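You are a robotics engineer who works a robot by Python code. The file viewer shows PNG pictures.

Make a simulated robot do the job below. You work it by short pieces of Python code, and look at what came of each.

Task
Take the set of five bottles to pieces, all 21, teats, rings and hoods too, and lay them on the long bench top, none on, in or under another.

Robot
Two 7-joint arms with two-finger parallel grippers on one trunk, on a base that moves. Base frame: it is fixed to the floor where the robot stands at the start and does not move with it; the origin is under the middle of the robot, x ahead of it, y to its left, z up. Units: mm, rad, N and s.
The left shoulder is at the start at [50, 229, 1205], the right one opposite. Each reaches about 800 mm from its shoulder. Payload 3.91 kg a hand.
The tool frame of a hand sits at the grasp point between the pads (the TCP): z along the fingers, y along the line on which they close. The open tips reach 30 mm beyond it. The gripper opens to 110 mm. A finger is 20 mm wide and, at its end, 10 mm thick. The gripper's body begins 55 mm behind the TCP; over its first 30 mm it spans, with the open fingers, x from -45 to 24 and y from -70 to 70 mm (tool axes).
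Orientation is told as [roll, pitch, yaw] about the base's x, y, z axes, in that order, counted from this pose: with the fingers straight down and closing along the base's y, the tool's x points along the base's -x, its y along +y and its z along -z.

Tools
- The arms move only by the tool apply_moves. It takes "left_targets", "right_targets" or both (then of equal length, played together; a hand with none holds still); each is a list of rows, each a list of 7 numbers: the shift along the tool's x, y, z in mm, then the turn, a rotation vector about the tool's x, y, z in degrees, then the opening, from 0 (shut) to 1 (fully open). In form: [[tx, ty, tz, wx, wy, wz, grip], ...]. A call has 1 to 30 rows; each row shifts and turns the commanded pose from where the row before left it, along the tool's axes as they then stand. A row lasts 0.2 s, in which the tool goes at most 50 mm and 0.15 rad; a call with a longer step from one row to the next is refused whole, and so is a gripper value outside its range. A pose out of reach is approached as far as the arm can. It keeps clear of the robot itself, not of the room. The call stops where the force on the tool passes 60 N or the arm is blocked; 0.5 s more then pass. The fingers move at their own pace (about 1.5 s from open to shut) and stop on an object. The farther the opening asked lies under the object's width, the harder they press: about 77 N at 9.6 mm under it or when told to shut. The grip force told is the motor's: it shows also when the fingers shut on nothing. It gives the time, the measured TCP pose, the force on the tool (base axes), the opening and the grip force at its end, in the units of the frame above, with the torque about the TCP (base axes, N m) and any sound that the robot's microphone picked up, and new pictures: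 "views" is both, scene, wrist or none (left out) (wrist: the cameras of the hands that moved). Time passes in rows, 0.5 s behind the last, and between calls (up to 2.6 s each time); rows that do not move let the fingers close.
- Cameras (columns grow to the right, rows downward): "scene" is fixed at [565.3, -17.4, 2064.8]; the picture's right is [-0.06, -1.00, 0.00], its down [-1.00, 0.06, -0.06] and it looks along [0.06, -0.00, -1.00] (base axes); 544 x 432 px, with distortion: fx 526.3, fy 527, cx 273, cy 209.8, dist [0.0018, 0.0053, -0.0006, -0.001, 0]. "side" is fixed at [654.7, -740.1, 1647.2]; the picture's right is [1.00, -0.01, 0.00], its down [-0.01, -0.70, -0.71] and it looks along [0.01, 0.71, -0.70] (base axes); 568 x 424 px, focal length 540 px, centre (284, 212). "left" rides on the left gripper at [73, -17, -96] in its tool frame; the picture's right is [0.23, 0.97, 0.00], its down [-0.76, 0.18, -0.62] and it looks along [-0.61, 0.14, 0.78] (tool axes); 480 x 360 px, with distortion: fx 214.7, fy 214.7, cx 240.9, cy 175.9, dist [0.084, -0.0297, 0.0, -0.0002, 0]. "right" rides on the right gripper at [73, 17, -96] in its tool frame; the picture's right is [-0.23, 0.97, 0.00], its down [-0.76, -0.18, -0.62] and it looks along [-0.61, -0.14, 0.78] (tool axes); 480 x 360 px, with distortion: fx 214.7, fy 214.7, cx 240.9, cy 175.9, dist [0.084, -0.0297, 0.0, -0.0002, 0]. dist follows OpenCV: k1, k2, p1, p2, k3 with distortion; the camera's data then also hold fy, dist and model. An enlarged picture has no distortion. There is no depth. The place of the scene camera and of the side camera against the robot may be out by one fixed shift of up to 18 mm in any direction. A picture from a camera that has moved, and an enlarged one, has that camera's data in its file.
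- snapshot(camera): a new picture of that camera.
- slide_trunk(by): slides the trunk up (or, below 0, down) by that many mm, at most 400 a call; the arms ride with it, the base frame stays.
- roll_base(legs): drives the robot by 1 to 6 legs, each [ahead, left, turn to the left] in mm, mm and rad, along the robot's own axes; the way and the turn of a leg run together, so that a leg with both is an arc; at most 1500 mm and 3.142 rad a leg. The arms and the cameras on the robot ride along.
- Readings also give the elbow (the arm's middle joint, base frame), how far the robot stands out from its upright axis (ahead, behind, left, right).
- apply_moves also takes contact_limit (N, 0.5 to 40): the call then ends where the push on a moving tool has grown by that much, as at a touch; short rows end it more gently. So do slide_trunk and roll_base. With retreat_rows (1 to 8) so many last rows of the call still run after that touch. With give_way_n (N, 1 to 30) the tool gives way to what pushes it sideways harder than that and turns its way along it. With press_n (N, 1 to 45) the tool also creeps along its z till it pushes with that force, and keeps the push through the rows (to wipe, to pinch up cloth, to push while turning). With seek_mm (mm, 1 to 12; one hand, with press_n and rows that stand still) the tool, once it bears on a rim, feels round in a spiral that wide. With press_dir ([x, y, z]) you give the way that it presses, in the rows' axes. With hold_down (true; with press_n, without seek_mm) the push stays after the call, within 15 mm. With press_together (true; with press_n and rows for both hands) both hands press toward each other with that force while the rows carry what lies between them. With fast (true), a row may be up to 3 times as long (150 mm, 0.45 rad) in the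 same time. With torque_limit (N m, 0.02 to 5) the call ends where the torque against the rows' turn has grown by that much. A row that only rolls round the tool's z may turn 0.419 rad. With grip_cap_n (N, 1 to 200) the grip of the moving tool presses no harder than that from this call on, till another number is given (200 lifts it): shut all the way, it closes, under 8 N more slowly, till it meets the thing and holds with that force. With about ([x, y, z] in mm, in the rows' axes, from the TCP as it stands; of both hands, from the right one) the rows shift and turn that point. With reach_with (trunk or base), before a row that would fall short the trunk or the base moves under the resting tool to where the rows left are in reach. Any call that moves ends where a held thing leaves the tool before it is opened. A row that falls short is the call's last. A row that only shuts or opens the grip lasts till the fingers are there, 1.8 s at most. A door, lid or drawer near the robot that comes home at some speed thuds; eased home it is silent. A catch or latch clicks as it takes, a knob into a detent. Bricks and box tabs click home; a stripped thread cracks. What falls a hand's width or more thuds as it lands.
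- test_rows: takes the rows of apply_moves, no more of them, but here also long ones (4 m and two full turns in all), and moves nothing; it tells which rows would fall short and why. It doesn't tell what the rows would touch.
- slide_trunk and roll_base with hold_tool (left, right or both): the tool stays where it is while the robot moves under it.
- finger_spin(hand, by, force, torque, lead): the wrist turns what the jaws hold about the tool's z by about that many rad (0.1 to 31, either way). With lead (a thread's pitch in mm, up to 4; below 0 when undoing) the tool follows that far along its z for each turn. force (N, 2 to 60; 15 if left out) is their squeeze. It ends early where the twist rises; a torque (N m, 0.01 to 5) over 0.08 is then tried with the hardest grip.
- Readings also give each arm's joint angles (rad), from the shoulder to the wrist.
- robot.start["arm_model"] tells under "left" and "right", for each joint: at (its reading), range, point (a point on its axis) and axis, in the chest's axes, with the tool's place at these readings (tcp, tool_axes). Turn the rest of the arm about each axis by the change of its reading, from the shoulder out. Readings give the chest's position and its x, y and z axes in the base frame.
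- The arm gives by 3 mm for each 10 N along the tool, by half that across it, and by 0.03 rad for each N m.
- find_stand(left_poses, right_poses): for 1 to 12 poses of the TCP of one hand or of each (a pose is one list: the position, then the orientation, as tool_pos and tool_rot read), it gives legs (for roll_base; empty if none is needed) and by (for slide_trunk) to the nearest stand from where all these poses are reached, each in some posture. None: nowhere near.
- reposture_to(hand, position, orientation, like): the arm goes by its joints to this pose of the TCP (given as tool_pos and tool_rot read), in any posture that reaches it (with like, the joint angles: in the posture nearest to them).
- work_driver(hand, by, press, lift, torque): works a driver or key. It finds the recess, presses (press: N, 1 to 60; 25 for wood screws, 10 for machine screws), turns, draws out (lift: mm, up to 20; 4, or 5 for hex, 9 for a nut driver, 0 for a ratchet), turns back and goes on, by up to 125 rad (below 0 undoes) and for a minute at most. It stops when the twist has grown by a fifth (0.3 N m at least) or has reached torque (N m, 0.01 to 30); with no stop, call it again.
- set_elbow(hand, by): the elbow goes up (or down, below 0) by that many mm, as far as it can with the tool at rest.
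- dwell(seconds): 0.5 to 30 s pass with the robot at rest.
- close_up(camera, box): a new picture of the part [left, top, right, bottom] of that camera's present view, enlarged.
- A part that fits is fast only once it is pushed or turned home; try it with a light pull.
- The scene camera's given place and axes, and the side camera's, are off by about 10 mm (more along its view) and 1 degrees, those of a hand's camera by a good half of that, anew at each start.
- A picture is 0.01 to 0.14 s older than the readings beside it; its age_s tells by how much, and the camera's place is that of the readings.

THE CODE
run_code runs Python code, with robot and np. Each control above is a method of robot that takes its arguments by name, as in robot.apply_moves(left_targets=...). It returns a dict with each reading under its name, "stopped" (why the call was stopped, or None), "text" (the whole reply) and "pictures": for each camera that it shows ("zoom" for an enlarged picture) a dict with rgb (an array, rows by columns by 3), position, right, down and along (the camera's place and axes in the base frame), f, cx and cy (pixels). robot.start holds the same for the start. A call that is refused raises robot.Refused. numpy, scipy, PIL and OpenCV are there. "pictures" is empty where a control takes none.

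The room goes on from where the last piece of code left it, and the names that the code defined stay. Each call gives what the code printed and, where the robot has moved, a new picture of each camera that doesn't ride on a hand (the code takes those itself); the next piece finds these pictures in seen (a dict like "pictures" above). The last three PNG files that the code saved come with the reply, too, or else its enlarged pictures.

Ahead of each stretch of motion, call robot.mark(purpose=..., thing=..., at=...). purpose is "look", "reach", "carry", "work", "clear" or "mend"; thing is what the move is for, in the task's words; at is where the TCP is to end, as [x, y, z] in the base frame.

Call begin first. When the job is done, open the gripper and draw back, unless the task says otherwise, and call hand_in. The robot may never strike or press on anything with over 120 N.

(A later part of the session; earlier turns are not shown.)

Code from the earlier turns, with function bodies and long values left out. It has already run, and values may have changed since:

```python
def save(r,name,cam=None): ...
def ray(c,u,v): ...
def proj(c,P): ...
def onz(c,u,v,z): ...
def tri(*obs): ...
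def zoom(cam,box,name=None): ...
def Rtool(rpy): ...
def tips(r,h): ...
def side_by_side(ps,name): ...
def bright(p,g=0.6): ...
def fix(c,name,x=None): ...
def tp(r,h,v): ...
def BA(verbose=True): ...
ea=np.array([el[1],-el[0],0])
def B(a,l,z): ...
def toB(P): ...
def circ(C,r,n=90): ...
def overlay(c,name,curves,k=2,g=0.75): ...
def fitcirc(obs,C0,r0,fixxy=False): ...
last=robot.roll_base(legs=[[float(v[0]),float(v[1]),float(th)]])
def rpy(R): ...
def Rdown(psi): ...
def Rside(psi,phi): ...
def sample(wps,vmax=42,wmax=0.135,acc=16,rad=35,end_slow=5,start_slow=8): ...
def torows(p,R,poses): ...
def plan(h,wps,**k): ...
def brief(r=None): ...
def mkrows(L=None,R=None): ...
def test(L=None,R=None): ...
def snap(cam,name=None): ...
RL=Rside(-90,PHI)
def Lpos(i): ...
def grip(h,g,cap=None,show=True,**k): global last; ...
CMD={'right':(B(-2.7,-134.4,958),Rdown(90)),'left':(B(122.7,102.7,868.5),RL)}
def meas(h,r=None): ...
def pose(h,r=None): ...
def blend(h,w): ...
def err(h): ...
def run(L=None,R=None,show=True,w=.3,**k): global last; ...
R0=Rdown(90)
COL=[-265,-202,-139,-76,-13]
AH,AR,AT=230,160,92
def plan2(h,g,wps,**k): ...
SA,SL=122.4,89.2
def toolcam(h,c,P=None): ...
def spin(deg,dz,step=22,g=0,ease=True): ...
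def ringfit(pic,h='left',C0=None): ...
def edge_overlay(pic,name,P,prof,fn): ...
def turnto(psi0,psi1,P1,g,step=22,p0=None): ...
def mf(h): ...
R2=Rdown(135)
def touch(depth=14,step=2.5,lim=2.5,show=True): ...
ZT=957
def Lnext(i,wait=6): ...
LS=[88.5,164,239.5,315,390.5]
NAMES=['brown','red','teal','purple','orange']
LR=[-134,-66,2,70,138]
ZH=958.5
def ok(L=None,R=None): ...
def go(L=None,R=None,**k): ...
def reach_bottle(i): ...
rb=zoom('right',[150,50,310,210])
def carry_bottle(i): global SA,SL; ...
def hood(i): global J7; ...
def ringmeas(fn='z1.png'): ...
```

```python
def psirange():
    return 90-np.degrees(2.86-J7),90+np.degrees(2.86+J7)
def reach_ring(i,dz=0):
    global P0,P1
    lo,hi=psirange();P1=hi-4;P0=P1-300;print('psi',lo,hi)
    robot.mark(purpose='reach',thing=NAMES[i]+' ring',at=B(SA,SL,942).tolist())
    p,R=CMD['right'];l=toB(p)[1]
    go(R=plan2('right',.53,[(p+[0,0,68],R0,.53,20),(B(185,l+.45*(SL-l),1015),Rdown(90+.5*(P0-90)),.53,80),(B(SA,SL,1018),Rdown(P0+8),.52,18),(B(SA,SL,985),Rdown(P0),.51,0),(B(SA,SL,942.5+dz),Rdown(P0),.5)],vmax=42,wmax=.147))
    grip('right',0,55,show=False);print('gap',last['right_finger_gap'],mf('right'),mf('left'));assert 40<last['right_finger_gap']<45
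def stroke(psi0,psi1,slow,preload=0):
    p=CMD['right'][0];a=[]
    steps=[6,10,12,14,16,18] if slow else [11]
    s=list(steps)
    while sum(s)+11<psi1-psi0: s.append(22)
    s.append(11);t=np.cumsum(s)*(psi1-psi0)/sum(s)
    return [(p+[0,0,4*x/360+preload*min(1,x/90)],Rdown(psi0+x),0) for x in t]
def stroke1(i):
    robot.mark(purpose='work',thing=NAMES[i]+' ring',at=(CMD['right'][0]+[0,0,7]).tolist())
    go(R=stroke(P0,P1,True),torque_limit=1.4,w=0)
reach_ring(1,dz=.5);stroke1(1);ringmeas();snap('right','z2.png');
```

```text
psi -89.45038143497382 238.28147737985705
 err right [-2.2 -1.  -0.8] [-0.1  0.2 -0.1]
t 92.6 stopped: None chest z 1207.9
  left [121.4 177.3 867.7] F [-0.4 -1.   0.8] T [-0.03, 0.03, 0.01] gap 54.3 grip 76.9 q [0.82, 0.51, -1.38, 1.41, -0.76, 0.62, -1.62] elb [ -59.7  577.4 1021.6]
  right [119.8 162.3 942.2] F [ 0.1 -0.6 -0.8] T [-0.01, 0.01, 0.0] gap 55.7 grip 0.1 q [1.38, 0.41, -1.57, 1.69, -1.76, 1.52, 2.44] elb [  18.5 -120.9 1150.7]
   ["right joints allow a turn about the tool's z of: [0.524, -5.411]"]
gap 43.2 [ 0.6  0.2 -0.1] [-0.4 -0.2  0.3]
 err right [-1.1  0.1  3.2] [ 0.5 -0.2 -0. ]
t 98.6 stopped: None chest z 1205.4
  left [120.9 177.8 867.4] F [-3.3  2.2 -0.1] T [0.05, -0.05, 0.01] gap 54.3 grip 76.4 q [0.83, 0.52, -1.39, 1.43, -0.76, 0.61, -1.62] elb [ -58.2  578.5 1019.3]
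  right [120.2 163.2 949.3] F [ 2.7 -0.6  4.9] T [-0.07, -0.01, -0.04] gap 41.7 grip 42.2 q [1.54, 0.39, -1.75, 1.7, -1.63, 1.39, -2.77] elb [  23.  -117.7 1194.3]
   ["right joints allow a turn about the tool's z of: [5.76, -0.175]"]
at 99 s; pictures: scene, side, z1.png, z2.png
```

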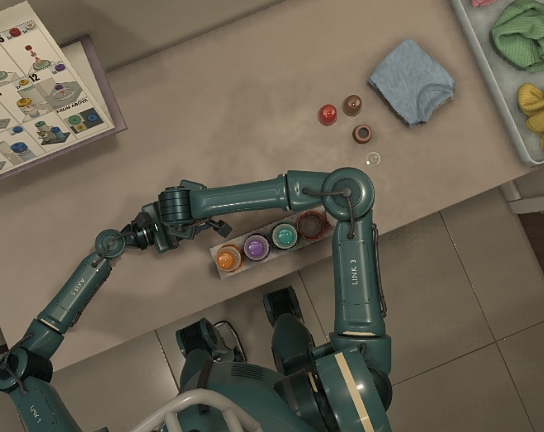

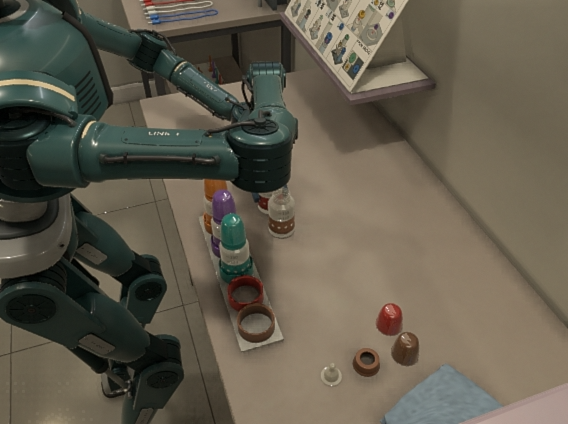

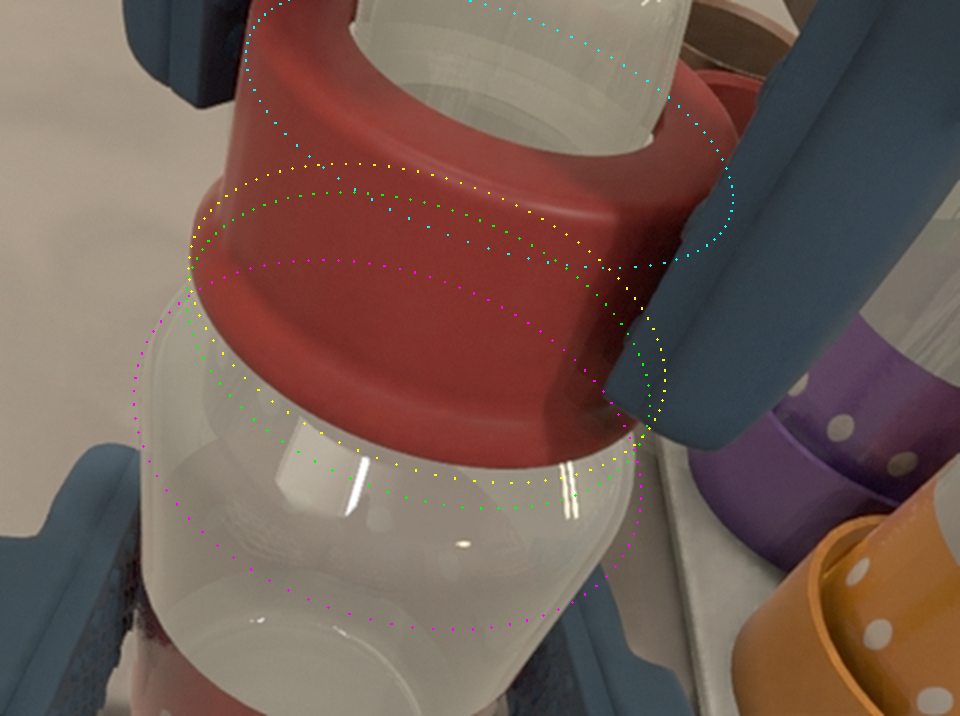

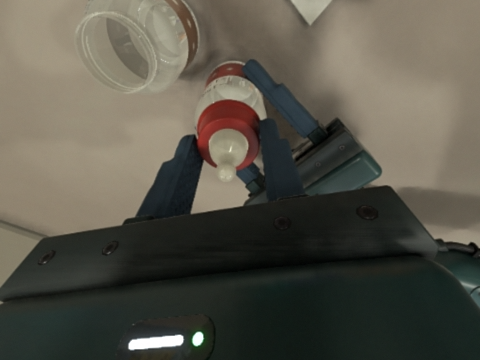

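```python
def stroke2(i,z,da=0,dl=0,span=None):
    global P2
    lo,hi=psirange();s0=lo+3;P2=hi-3
    if span:s0=max(s0,P2-span)
    p,R=CMD['right'];a,l,_=toB(p)
    Rp=[(p,R,.48)]+turnto(P1,s0,B(a+da,l+dl,z),.48)
    go(R=Rp,w=0,show=False)
    grip('right',0,45,show=False);print('gap',last['right_finger_gap'],mf('right'),mf('left'),toB(meas('right')[0]));assert 40<last['right_finger_gap']<45
    rows=stroke(s0,P2,False,1.6);rows+=[rows[-1]]*2
    go(R=rows,torque_limit=1.0,w=0)
stroke2(1,945.5,da=.8,dl=-.2);ringmeas();
```

```text
gap 43.7 [ 0.1 -0.   0. ] [-0.7 -0.2  0.1] [121.8 162.1 945.4]
 err right [-0.8 -0.5 -0.4] [ 0.2 -0.2 -0.1]
t 108.0 stopped: None chest z 1209.2
  left [122.8 177.4 867.9] F [-0.3 -0.2 -0.3] T [-0.01, -0.04, 0.0] gap 54.3 grip 76.9 q [0.82, 0.51, -1.38, 1.41, -0.76, 0.62, -1.63] elb [ -57.6  576.2 1022.3]
  right [121.3 162.4 950.3] F [ 0.6  0.  -0.3] T [-0.01, 0.01, 0.03] gap 43.7 grip 41.4 q [1.52, 0.4, -1.72, 1.7, -1.65, 1.41, -2.81] elb [  24.9 -116.3 1190.8]
   ['left_mean force: [-0.1, 0.06, -0.11]', 'right_mean force: [-0.3, -0.39, -0.05]', "right joints allow a turn about the tool's z of: [5.76, -0.175]"]
at 108 s; pictures: scene, side, z1.png
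```

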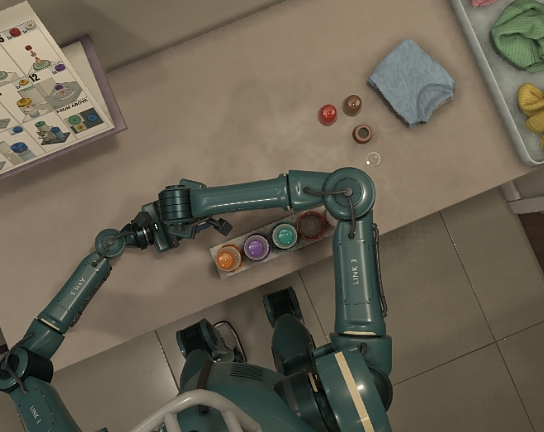

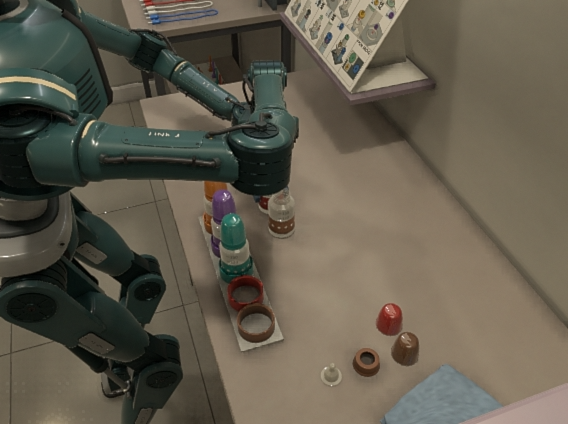

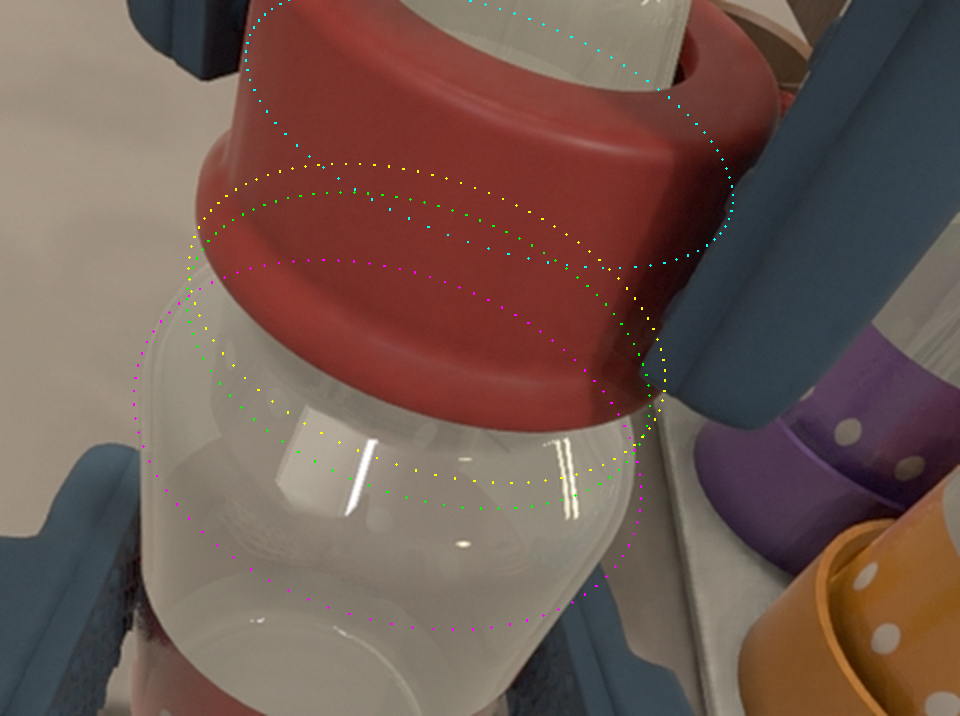

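```python
def ring_away(i,da=.4):
    global SA2,SL2
    robot.mark(purpose='carry',thing=NAMES[i]+' ring',at=B(AR,COL[i],855).tolist())
    p,R=CMD['right'];SA2,SL2,_=toB(p+da*ea)
    run(R=[(p+da*ea+[0,0,4*(k+1)],R,0) for k in range(4)],contact_limit=5,w=0,show=False)
    assert not last['stopped'] and last['right_finger_gap']>40
    p,R=CMD['right'];l=toB(p)[1]
    go(R=plan('right',[(np.r_[p[:2],1030],R,0,18),(B(150,COL[i]+min(170,.55*(l-COL[i])),1010),Rdown(175),0,80),(B(AR,COL[i],915),R2,0,30),(B(AR,COL[i],861),R2,0)],vmax=42,acc=14),show=False)
    touch(depth=16)
def teat(i,z=ZT):
    robot.mark(purpose='reach',thing='teat of the %s bottle'%NAMES[i],at=B(SA2,SL2,z).tolist())
    p,R=CMD['right'];l=toB(p)[1]
    go(R=plan2('right',.5,[(p+[0,0,68],R2,.5,25),(B(150,l+min(170,.5*(SL2-l)),1008),R2,.45,80),(B(SA2,SL2,1014),R2,.4,18),(B(SA2,SL2,z),R2,.38)],vmax=42),show=False)
    grip('right',0,12,show=False);print('gap',last['right_finger_gap'],mf('right'),toB(meas('right')[0]));assert 21<last['right_finger_gap']<26
    robot.mark(purpose='carry',thing='teat of the %s bottle'%NAMES[i],at=B(AT,COL[i],854).tolist())
    p,R=CMD['right']
    run(R=[(p+[0,0,4*(k+1)],R,0) for k in range(4)],contact_limit=12)
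ring_away(1)
lb=zoom('left',[150,0,390,180],'z1.png');snap('right','z2.png');
```

```text
t 114.6 stopped: stopped in row 4 (right hand): the force on the tool changed by as much as was asked; the commanded pose now lies on the row's line, as far along as the tool got chest z 1201.2
  left [122.6 177.4 867.9] F [-0.3  0.2 -0.3] T [0.01, 0.02, 0.01] gap 54.3 grip 76.3 q [0.83, 0.52, -1.39, 1.43, -0.76, 0.61, -1.61] elb [ -59.7  580.  1018.3]
  right [ 158.4 -202.6  856.4] F [0.6 0.9 0.1] T [-0.02, -0.04, -0.04] gap 43.7 grip 41.4 q [1.39, 1.07, -1.81, 1.4, -1.59, 1.15, -2.01] elb [-106.1 -278.8 1167.9]
   ["right joints allow a turn about the tool's z of: [4.887, -0.873]", "stopped in row 4 (right hand): the force on the tool changed by as much as was asked; the commanded pose now lies on the row's line, as far along as the tool got"]
at 115 s; pictures: scene, side, z1.png, z2.png
```

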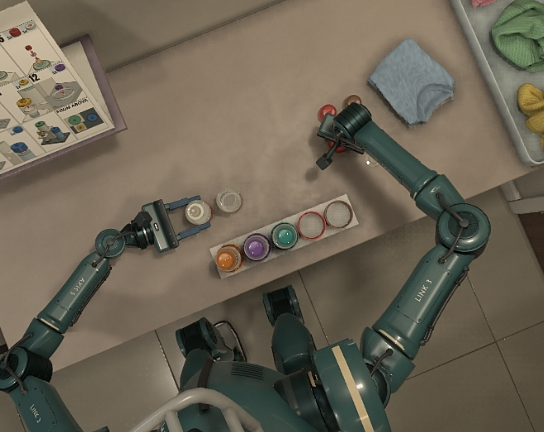

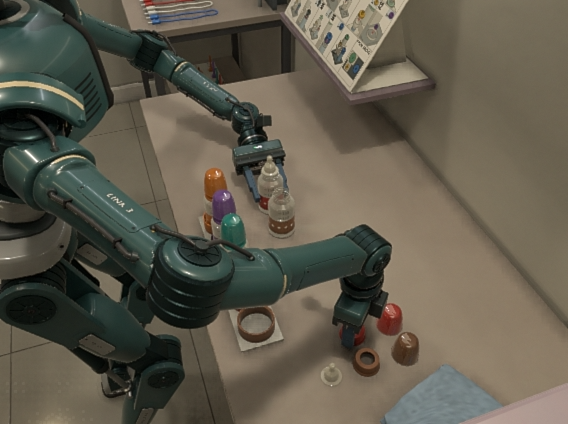

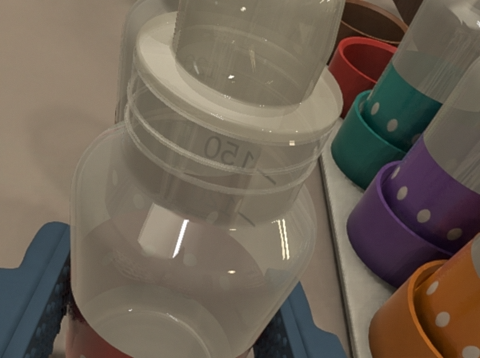

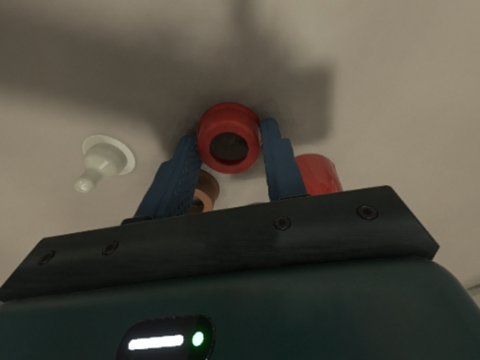

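```python
def Lnext(i,lower=0.,wait=5):
    p,R=CMD['left'];g=.76;p=p-[0,0,lower]
    pre=[(p,R,0)]*2 if lower else []
    return pre+[(p,R,g)]*wait+sample([(p,R,g),(B(123,LS[i],863.5)-15*RL[:,2],RL,g)],vmax=20,acc=8)
def teat_away(i,Lp):
    assert not last['stopped'] and last['right_finger_gap']>20
    p,R=CMD['right'];l=toB(p)[1]
    Rp=plan('right',[(np.r_[p[:2],1000],R,0,15),(B(115,min(COL[i]+130,25),992),R2,0,60),(B(AT,COL[i],915),R2,0,25),(B(AT,COL[i],859),R2,0)],vmax=40,acc=14)
    go(Lp,Rp,show=False);touch()
teat(1,ZT+.5)
assert 'pop' in last['text']
teat_away(1,Lnext(2,lower=1.))
side_by_side([snap('right'),snap('left')],'z1.png')
```

```text
gap 22.8 [-0.  -0.3  0.1] [123.1 162.3 956.2]
 err right [ 0.9 -0.6  0.5] [-0.1 -0.2  0.2]
t 121.2 stopped: None chest z 1199.3
  left [122.5 177.4 867.9] F [-0.2  0.3 -0.1] T [0.0, -0.01, -0.03] gap 54.2 grip 76.8 q [0.84, 0.52, -1.39, 1.44, -0.76, 0.61, -1.6] elb [ -55.9  581.  1011.7]
  right [124.2 162.3 973.7] F [0.1 0.3 0.2] T [0.03, 0.01, -0.01] gap 22.7 grip 9.4 q [1.6, 0.4, -1.72, 1.7, -1.57, 1.43, -1.05] elb [  23.3 -113.3 1205.2]
   ["right joints allow a turn about the tool's z of: [4.014, -1.92]", 'heard: pop']
t 125.8 stopped: stopped in row 4 (right hand): the force on the tool changed by as much as was asked; the commanded pose now lies on the row's line, as far along as the tool got chest z 1201.7
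  left [123.7 252.8 867.4] F [-0.1  0.   0.1] T [0.01, -0.01, 0.03] gap 83.1 grip 0.0 q [0.78, 0.68, -1.3, 1.47, -0.71, 0.75, -1.69] elb [ -86.8  623.5 1024. ]
  right [  91.7 -199.5  853.3] F [-1.1 -0.1 -0.3] T [0.02, 0.01, 0.0] gap 22.7 grip 10.3 q [1.44, 1.24, -1.92, 1.68, -1.68, 1.11, -1.88] elb [-155.2 -300.6 1179.7]
   ["right joints allow a turn about the tool's z of: [4.887, -1.047]", "stopped in row 4 (right hand): the force on the tool changed by as much as was asked; the commanded pose now lies on the row's line, as far along as the tool got"]
at 126 s; pictures: scene, side, z1.png
```

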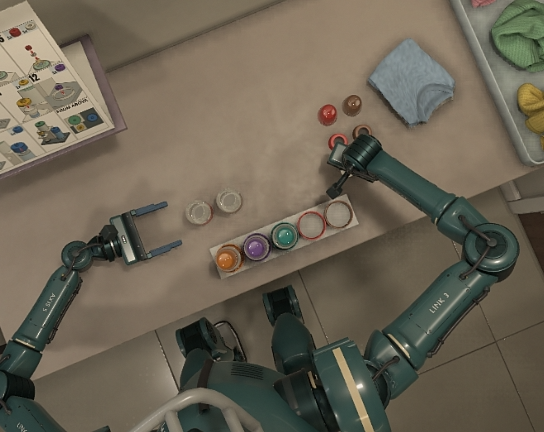

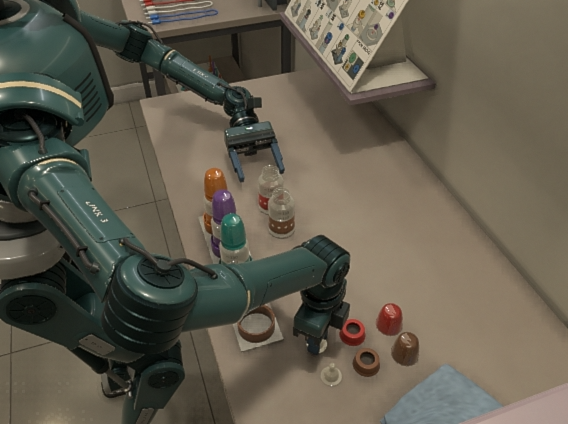

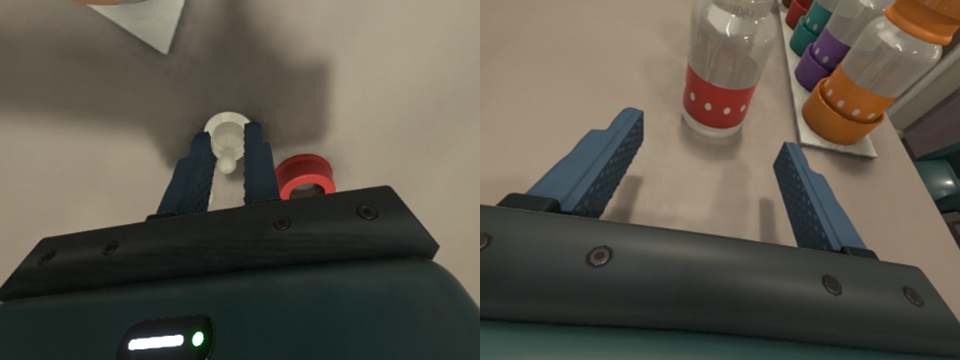

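```python
def carry_bottle(i):
    global SA,SL
    grip('right',0,25,show=False)
    print('gap',last['right_finger_gap'],mf('right'));assert 44<last['right_finger_gap']<49
    SA,SL,_=toB(.5*(CMD['left'][0]+meas('left')[0])+15*RL[:,2])
    robot.mark(purpose='carry',thing=NAMES[i]+' bottle',at=B(SA,SL,952).tolist())
    p,R=CMD['right'];a,l,_=toB(p)
    w=[(np.r_[p[:2],1078],R0,0,40)]
    if i<4: w+=[(B(100,l+18,1090),R0,0,45)]
    w+=[(B(SA,SL,1090),R0,0,28),(B(SA,SL,958),R0,0)]
    go(R=plan('right',w,vmax=36,acc=10,start_slow=4))
    touch()
reach_bottle(2);carry_bottle(2)
side_by_side([snap('right'),snap('left')],'z1.png')
```

```text
err right [-0.8 -2.8 -1.9] [-0.2  0.1 -0.2]
t 129.3 stopped: None chest z 1201.0
  left [123.9 252.9 867.5] F [-0.4  0.9  0. ] T [-0.01, -0.04, 0.0] gap 83.1 grip 0.0 q [0.78, 0.68, -1.3, 1.47, -0.71, 0.74, -1.69] elb [ -86.8  623.5 1024. ]
  right [ -1.3  -0.8 956.6] F [ 0.3 -0.8  0.1] T [-0.02, 0.0, 0.0] gap 61.6 grip 0.0 q [1.59, 1.07, -1.81, 2.35, -1.72, 1.41, -0.29] elb [-104.8 -279.5 1201. ]
   ["right joints allow a turn about the tool's z of: [3.316, -2.618]"]
gap 46.9 [ 0.  -0.1  0.1]
 err right [-0.5 -2.6  0.7] [-0.2  0.1 -0.1]
t 134.8 stopped: None chest z 1201.2
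  left [123.9 252.9 867.4] F [ 0.4  0.3 -0.1] T [0.02, 0.02, 0.01] gap 83.1 grip 0.1 q [0.78, 0.68, -1.3, 1.47, -0.71, 0.74, -1.69] elb [ -85.5  624.8 1026.7]
  right [123.1 236.3 958.7] F [ 0.4 -0.3 -1. ] T [0.01, 0.03, -0.02] gap 46.4 grip 20.0 q [1.6, 0.16, -1.77, 1.53, -1.54, 1.37, -0.22] elb [  39.7  -45.6 1204.9]
   ["right joints allow a turn about the tool's z of: [3.142, -2.793]"]
t 136.2 stopped: stopped in row 5 (right hand): the force on the tool changed by as much as was asked; the commanded pose now lies on the row's line, as far along as the tool got chest z 1201.1
  left [123.7 252.8 867.4] F [-0.  -0.4 -0.1] T [0.03, 0.05, 0.0] gap 83.1 grip 0.1 q [0.78, 0.68, -1.3, 1.47, -0.71, 0.74, -1.69] elb [ -83.4  626.1 1027.6]
  right [122.8 236.9 952.4] F [ 0.5 -0.1  1.4] T [0.01, -0.02, 0.0] gap 46.4 grip 20.3 q [1.59, 0.16, -1.78, 1.52, -1.54, 1.36, -0.22] elb [  37.2  -46.  1198.6]
   ["right joints allow a turn about the tool's z of: [3.142, -2.793]", "stopped in row 5 (right hand): the force on the tool changed by as much as was asked; the commanded pose now lies on the row's line, as far along as the tool got"]
at 136 s; pictures: scene, side, z1.png
```

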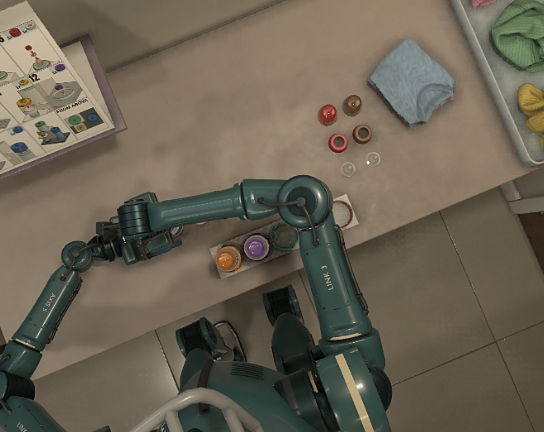

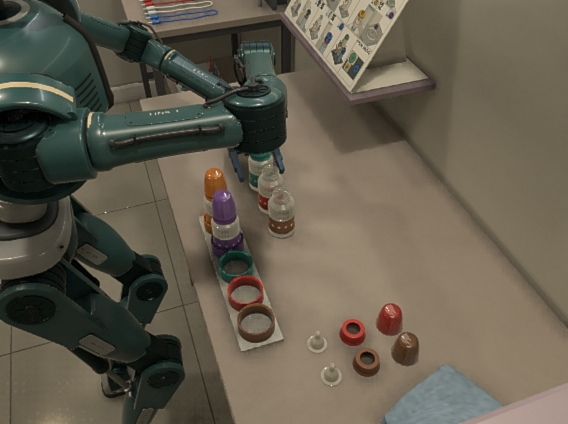

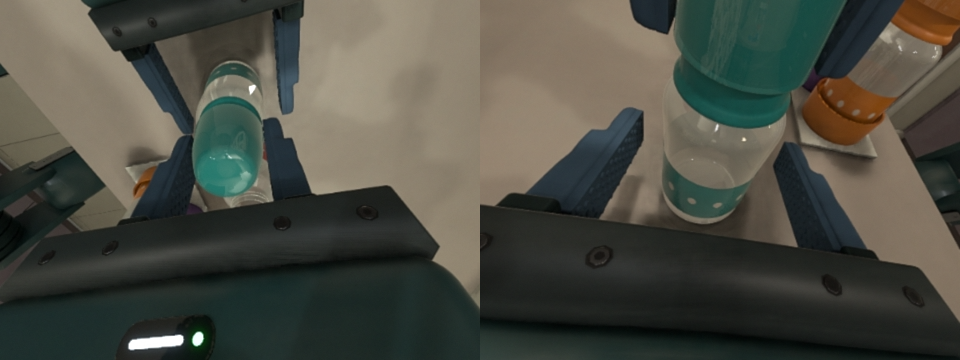

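```python
def touch(depth=14,step=2.5,lim=2.5):
    global last
    p,R=CMD['right'];rows=[(p-[0,0,step*(k+1)],R,0) for k in range(int(depth/step))]
    last=robot.apply_moves(**mkrows(R=rows),contact_limit=lim)
    q,_=meas('right');CMD['right']=(np.r_[.75*p[:2]+.25*q[:2],q[2]],R)
    print('touch',bool(last['stopped']),toB(q),'F',mf('right'),[l for l in last['text'].split('\n') if 'heard' in l]);assert last['stopped']
p,R=CMD['right'];CMD['right']=(p,R0)
hood(2);b=ringmeas();snap('right','z2.png');
```

```text
L gap 54.4 [ 0.2 -0.1 -0.1] [-0.1 -0.1  0.4]
 err right [-0.9 -0.1 -0.3] [-0.5 -0.2 -0.2]
t 139.1 stopped: None chest z 1201.2
  left [123.8 252.8 867.5] F [-0.1 -0.3  0.6] T [-0.02, 0.0, -0.02] gap 54.4 grip 77.2 q [0.78, 0.68, -1.3, 1.47, -0.71, 0.74, -1.69] elb [ -87.4  624.3 1026.5]
  right [121.9 236.8 970.1] F [ 0.7 -0.4 -0.2] T [-0.03, -0.02, 0.01] gap 46.2 grip 29.6 q [1.62, 0.16, -1.76, 1.54, -1.52, 1.39, -0.21] elb [  41.9  -47.7 1213.2]
   ["right joints allow a turn about the tool's z of: [3.142, -2.793]", 'heard: pop']
 err right [ 1.5  1.2 -1.9] [ 0.2  0.1 -0.1]
t 142.5 stopped: None chest z 1204.2
  left [124.  252.8 867.5] F [-0.2  0.6  0.4] T [0.01, 0.01, 0.02] gap 54.4 grip 77.0 q [0.78, 0.68, -1.3, 1.46, -0.71, 0.75, -1.7] elb [ -90.   624.6 1028. ]
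  right [ 231.5 -137.8  855.1] F [ 0.1  0.6 -0.9] T [-0.02, 0.0, 0.02] gap 46.2 grip 29.2 q [1.37, 0.77, -1.77, 1.11, -1.55, 1.2, -1.22] elb [ -39.2 -216.3 1152.9]
   ["right joints allow a turn about the tool's z of: [4.189, -1.745]"]
touch True [ 231.2 -137.6  852. ] F [-0.5 -0.2  0.4] []
at 144 s; pictures: scene, side, z1.png, z2.png
```

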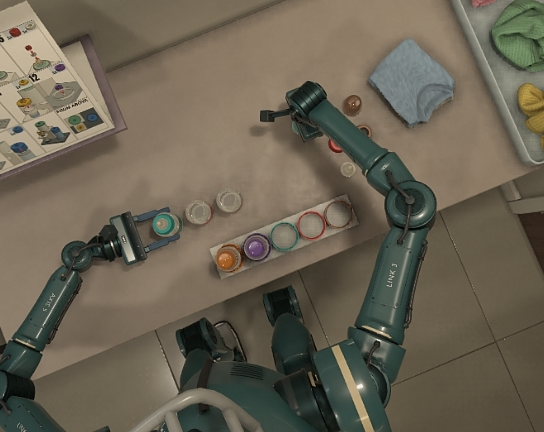

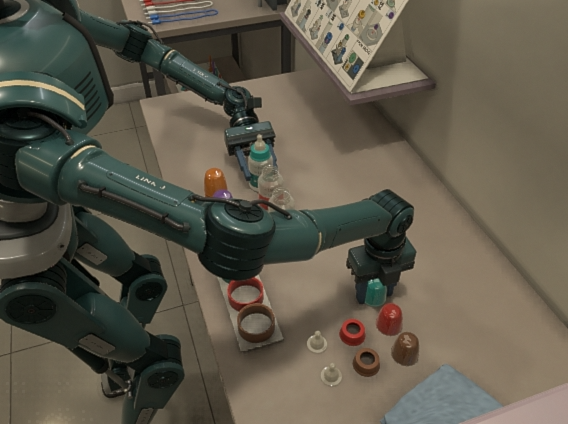

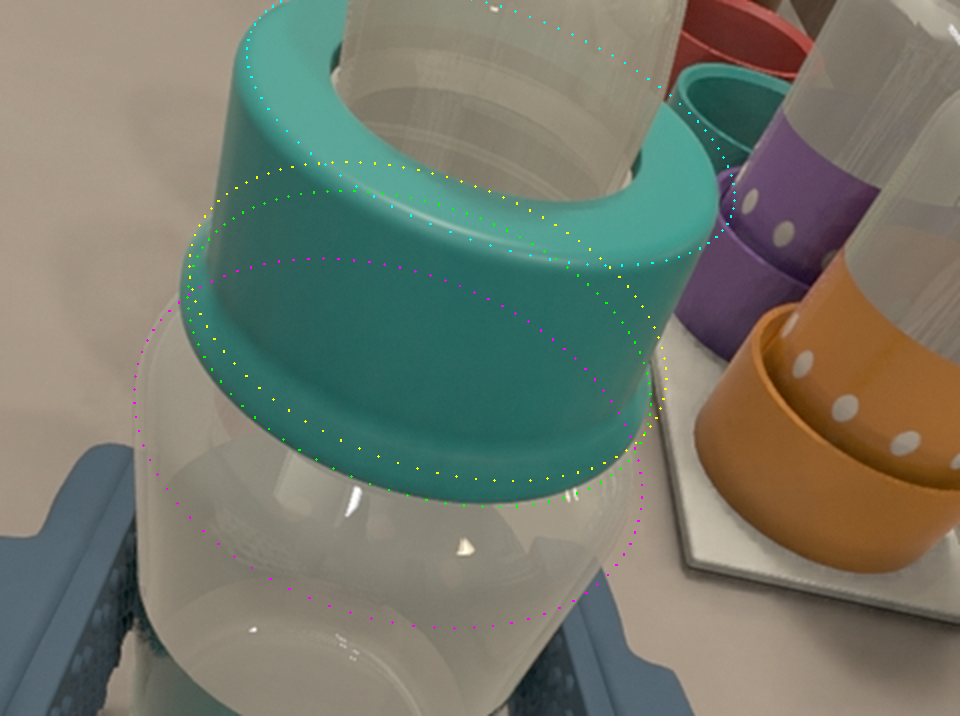

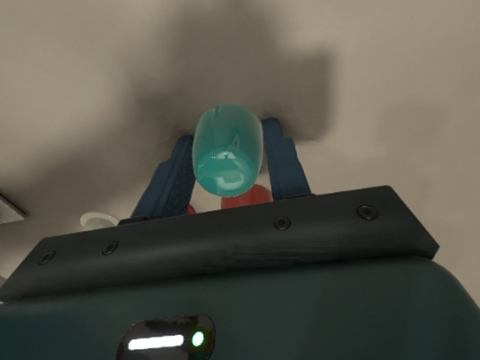

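```python
def reach_ring(i,dz=0,da=0,dl=0):
    global P0,P1
    lo,hi=psirange();P1=hi-4;P0=P1-300;print('psi',lo,hi)
    a1,l1=SA+da,SL+dl
    robot.mark(purpose='reach',thing=NAMES[i]+' ring',at=B(a1,l1,942).tolist())
    p,R=CMD['right'];l=toB(p)[1]
    go(R=plan2('right',.53,[(p+[0,0,68],R0,.53,20),(B(190,l+.35*(SL-l),1015),Rdown(90+.42*(P0-90)),.53,70),(B(a1,l1,1018),Rdown(P0+8),.52,18),(B(a1,l1,985),Rdown(P0),.51,0),(B(a1,l1,942.5+dz),Rdown(P0),.5)],vmax=42,wmax=.147))
    grip('right',0,72,show=False);print('gap',last['right_finger_gap'],mf('right'),mf('left'));assert 40<last['right_finger_gap']<45
reach_ring(2,da=.5,dl=.3);stroke1(2);ringmeas();
```

```text
psi -86.47100090029355 241.26085791453733
 err right [ 0.8  1.4 -1.6] [-0.  -0.1 -0.3]
t 149.3 stopped: None chest z 1203.9
  left [124.  252.8 867.5] F [ 0.3  0.  -0.8] T [0.01, 0.01, 0.01] gap 54.4 grip 76.2 q [0.78, 0.68, -1.3, 1.46, -0.71, 0.75, -1.69] elb [ -85.1  623.8 1025.6]
  right [124.8 240.6 940.9] F [ 0.3  0.4 -0.2] T [-0.04, 0.02, 0.01] gap 56.1 grip 0.1 q [1.56, 0.15, -1.78, 1.5, -1.57, 1.36, 2.44] elb [  41.3  -41.7 1195.5]
   ["right joints allow a turn about the tool's z of: [0.524, -5.411]"]
gap 43.0 [-1.1 -1.1  0.3] [1.1 1.  0.2]
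 err right [-0.4 -0.6 -0.1] [ 0.2 -0.1 -0. ]
t 154.2 stopped: None chest z 1207.5
  left [122.7 253.4 867.2] F [ 1.   1.8 -0.4] T [-0.01, -0.08, 0.07] gap 54.4 grip 76.7 q [0.77, 0.68, -1.29, 1.45, -0.71, 0.75, -1.71] elb [ -89.2  619.6 1029.9]
  right [123.9 239.  945.3] F [-1.3 -2.5  3.5] T [-0.04, 0.16, -0.06] gap 43.0 grip 75.8 q [1.55, 0.15, -1.77, 1.5, -1.58, 1.37, -2.79] elb [  42.4  -41.1 1197.6]
   ["right joints allow a turn about the tool's z of: [5.76, -0.175]"]
at 154 s; pictures: scene, side, z1.png
```

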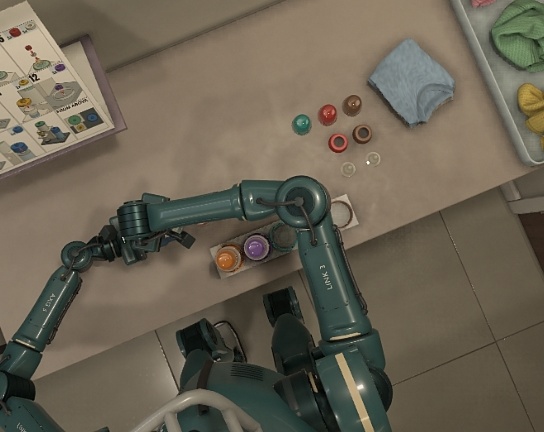

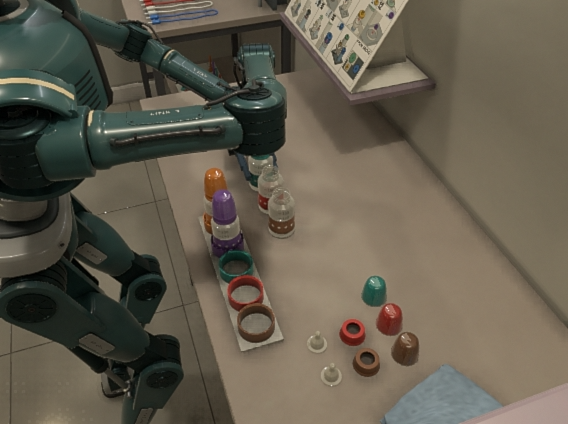

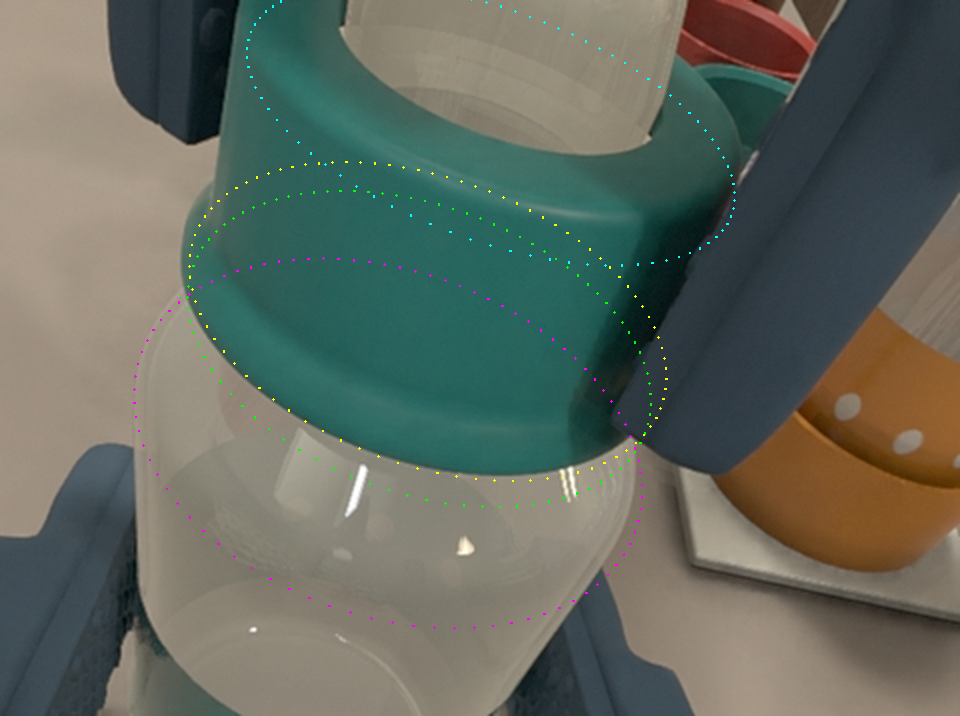

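```python
stroke2(2,945.6,da=-.4,dl=-.6,span=290);ringmeas();
```

```text
gap 43.5 [-0.7 -0.9  0. ] [ 0.6  0.6 -0.1] [123.7 239.7 946.1]
 err right [-0.2 -0.2 -1. ] [-0.1  0.1  0.2]
t 162.6 stopped: None chest z 1203.6
  left [124.  253.3 867. ] F [ 1.1 -0.2  0.7] T [-0.01, 0.01, 0.02] gap 54.4 grip 76.9 q [0.78, 0.68, -1.3, 1.46, -0.71, 0.74, -1.69] elb [ -86.3  624.2 1027.6]
  right [123.7 238.8 949.4] F [-0.3  0.7 -0.2] T [-0.01, 0.01, -0.01] gap 43.5 grip 44.6 q [1.56, 0.15, -1.76, 1.51, -1.56, 1.38, -2.81] elb [  43.9  -46.  1199.3]
   ['left_mean force: [1.06, 0.85, 0.32]', 'right_mean force: [-0.62, -0.21, 0.02]', "right joints allow a turn about the tool's z of: [5.76, -0.175]"]
at 163 s; pictures: scene, side, z1.png
```

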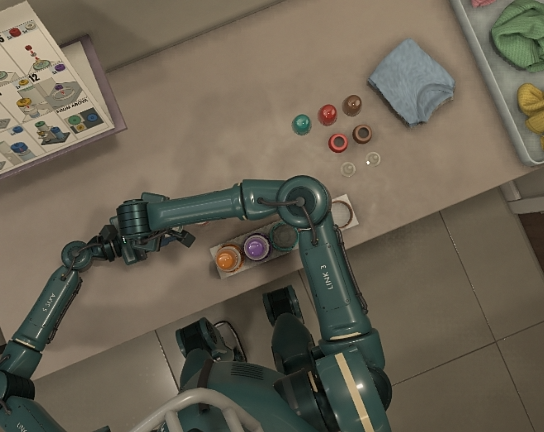

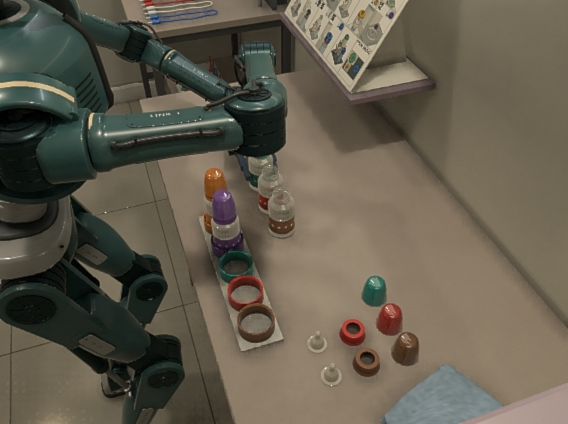

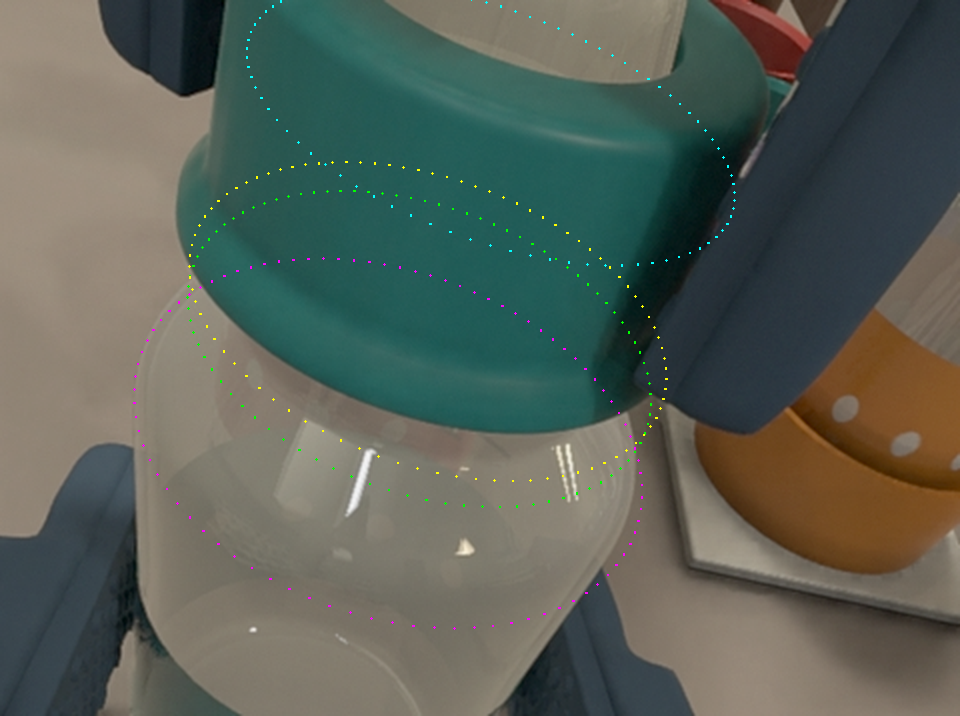

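```python
ring_away(2,da=-.3)
lb=zoom('left',[150,0,390,180],'z1.png');snap('right','z2.png')
teat(2)
zoom('right',[170,50,300,190],'z3.png');
```

```text
touch True [ 160.4 -138.1  854.9] F [-0.6 -0.6  0.2] []
gap 22.3 [-0.2 -0.1  0. ] [124.3 238.8 957.6]
 err right [-0.7  0.5  1.4] [-0.1  0.1  0.2]
t 175.9 stopped: None chest z 1204.7
  left [124.  253.2 867. ] F [-0.5  0.2  0. ] T [0.0, 0.03, 0.01] gap 54.4 grip 76.8 q [0.77, 0.68, -1.3, 1.46, -0.71, 0.75, -1.7] elb [ -86.8  620.6 1029.4]
  right [122.7 239.3 974.4] F [-0.5  0.5 -1.4] T [0.0, -0.01, 0.03] gap 22.3 grip 14.9 q [1.59, 0.16, -1.73, 1.52, -1.54, 1.42, -1.0] elb [  40.9  -45.8 1211.5]
   ["right joints allow a turn about the tool's z of: [4.014, -1.92]", 'heard: pop']
at 176 s; pictures: scene, side, z1.png, z2.png, z3.png
```

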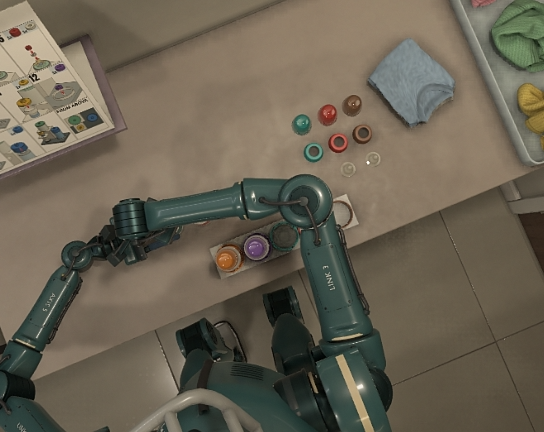

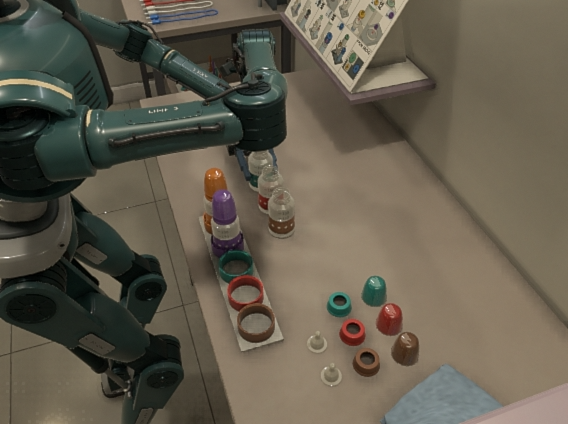

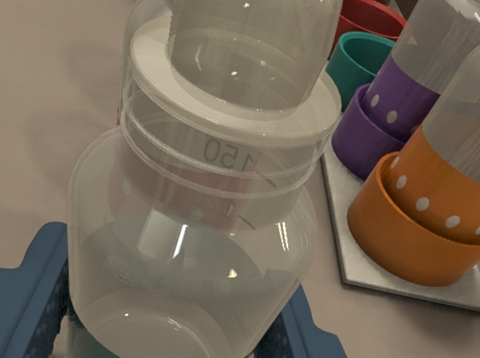

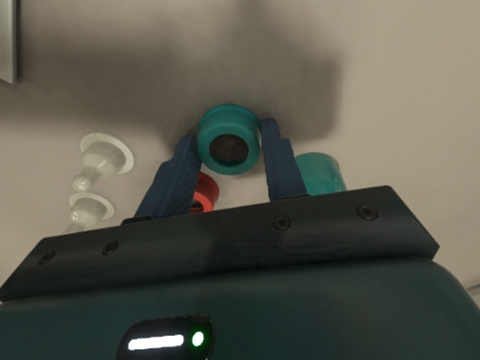

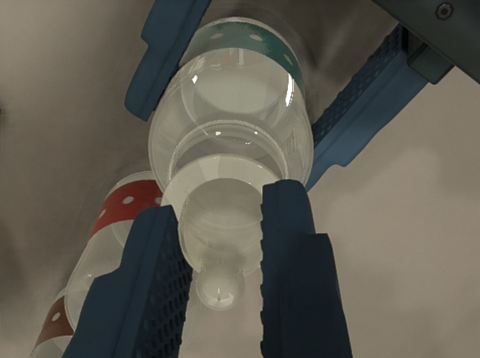

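```python
for l in(315,390):
    print(l);test(R=[(B(123,l,1090),R0,0)])
    test(L=[(B(123,l,863.5)-15*RL[:,2],RL,.76)]*3,R=[(B(123,l,1090),R0,0),(B(123,l,1000),R0,0),(B(123,l,942),R0,0)])
print(last['stopped'])
```

```text
315
every row is in reach
every row is in reach
390
every row is in reach
every row is in reach
None
at 176 s; pictures: scene, side
```

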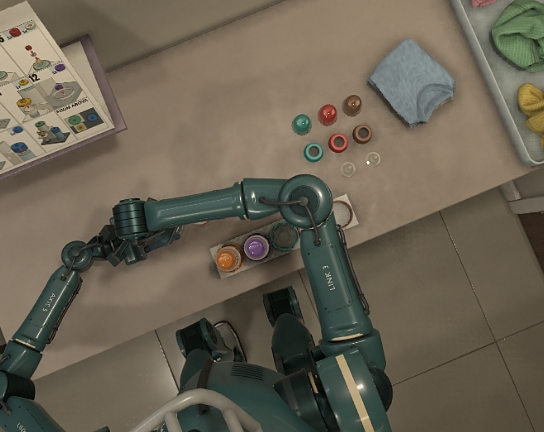

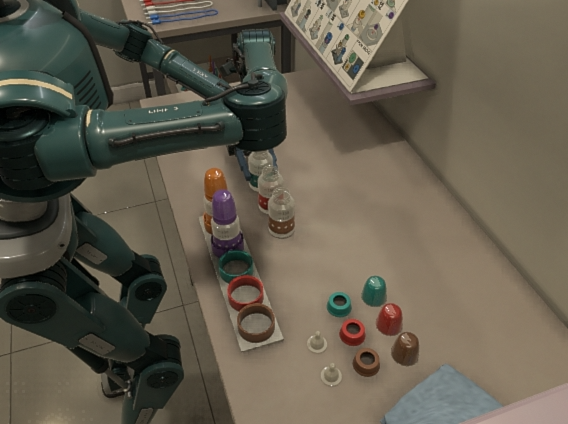

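```python
teat_away(2,Lnext(3))
side_by_side([snap('right'),snap('left')],'z1.png')
reach_bottle(3)
rb=zoom('right',[150,50,310,210])
overlay(toolcam('right',rb,CMD['right']),'rightT',[circ(B(-.5,LR[3],z),r) for z,r in[(852,32.5),(914,23),(935,23),(962,19)]]).save('z2.png')
```

```text
touch True [  92.9 -140.4  855.8] F [-1.1 -0.7  0.2] []
 err right [-0.4  0.2 -2.5] [-0.1 -0.2 -0.2]
t 183.9 stopped: None chest z 1204.2
  left [122.5 329.  866.6] F [ 0.4  0.7 -0.1] T [-0.01, -0.01, 0.01] gap 83.2 grip 0.0 q [0.72, 0.82, -1.22, 1.44, -0.65, 0.9, -1.79] elb [-113.   657.8 1040.1]
  right [ -0.9  70.2 956. ] F [-0.6 -0.9  0. ] T [0.02, 0.03, -0.01] gap 60.8 grip 0.1 q [1.58, 0.79, -1.81, 2.29, -1.72, 1.4, -0.06] elb [ -35.6 -219.8 1201.5]
   ["right joints allow a turn about the tool's z of: [3.142, -2.967]"]
at 184 s; pictures: scene, side, z1.png, z2.png
```

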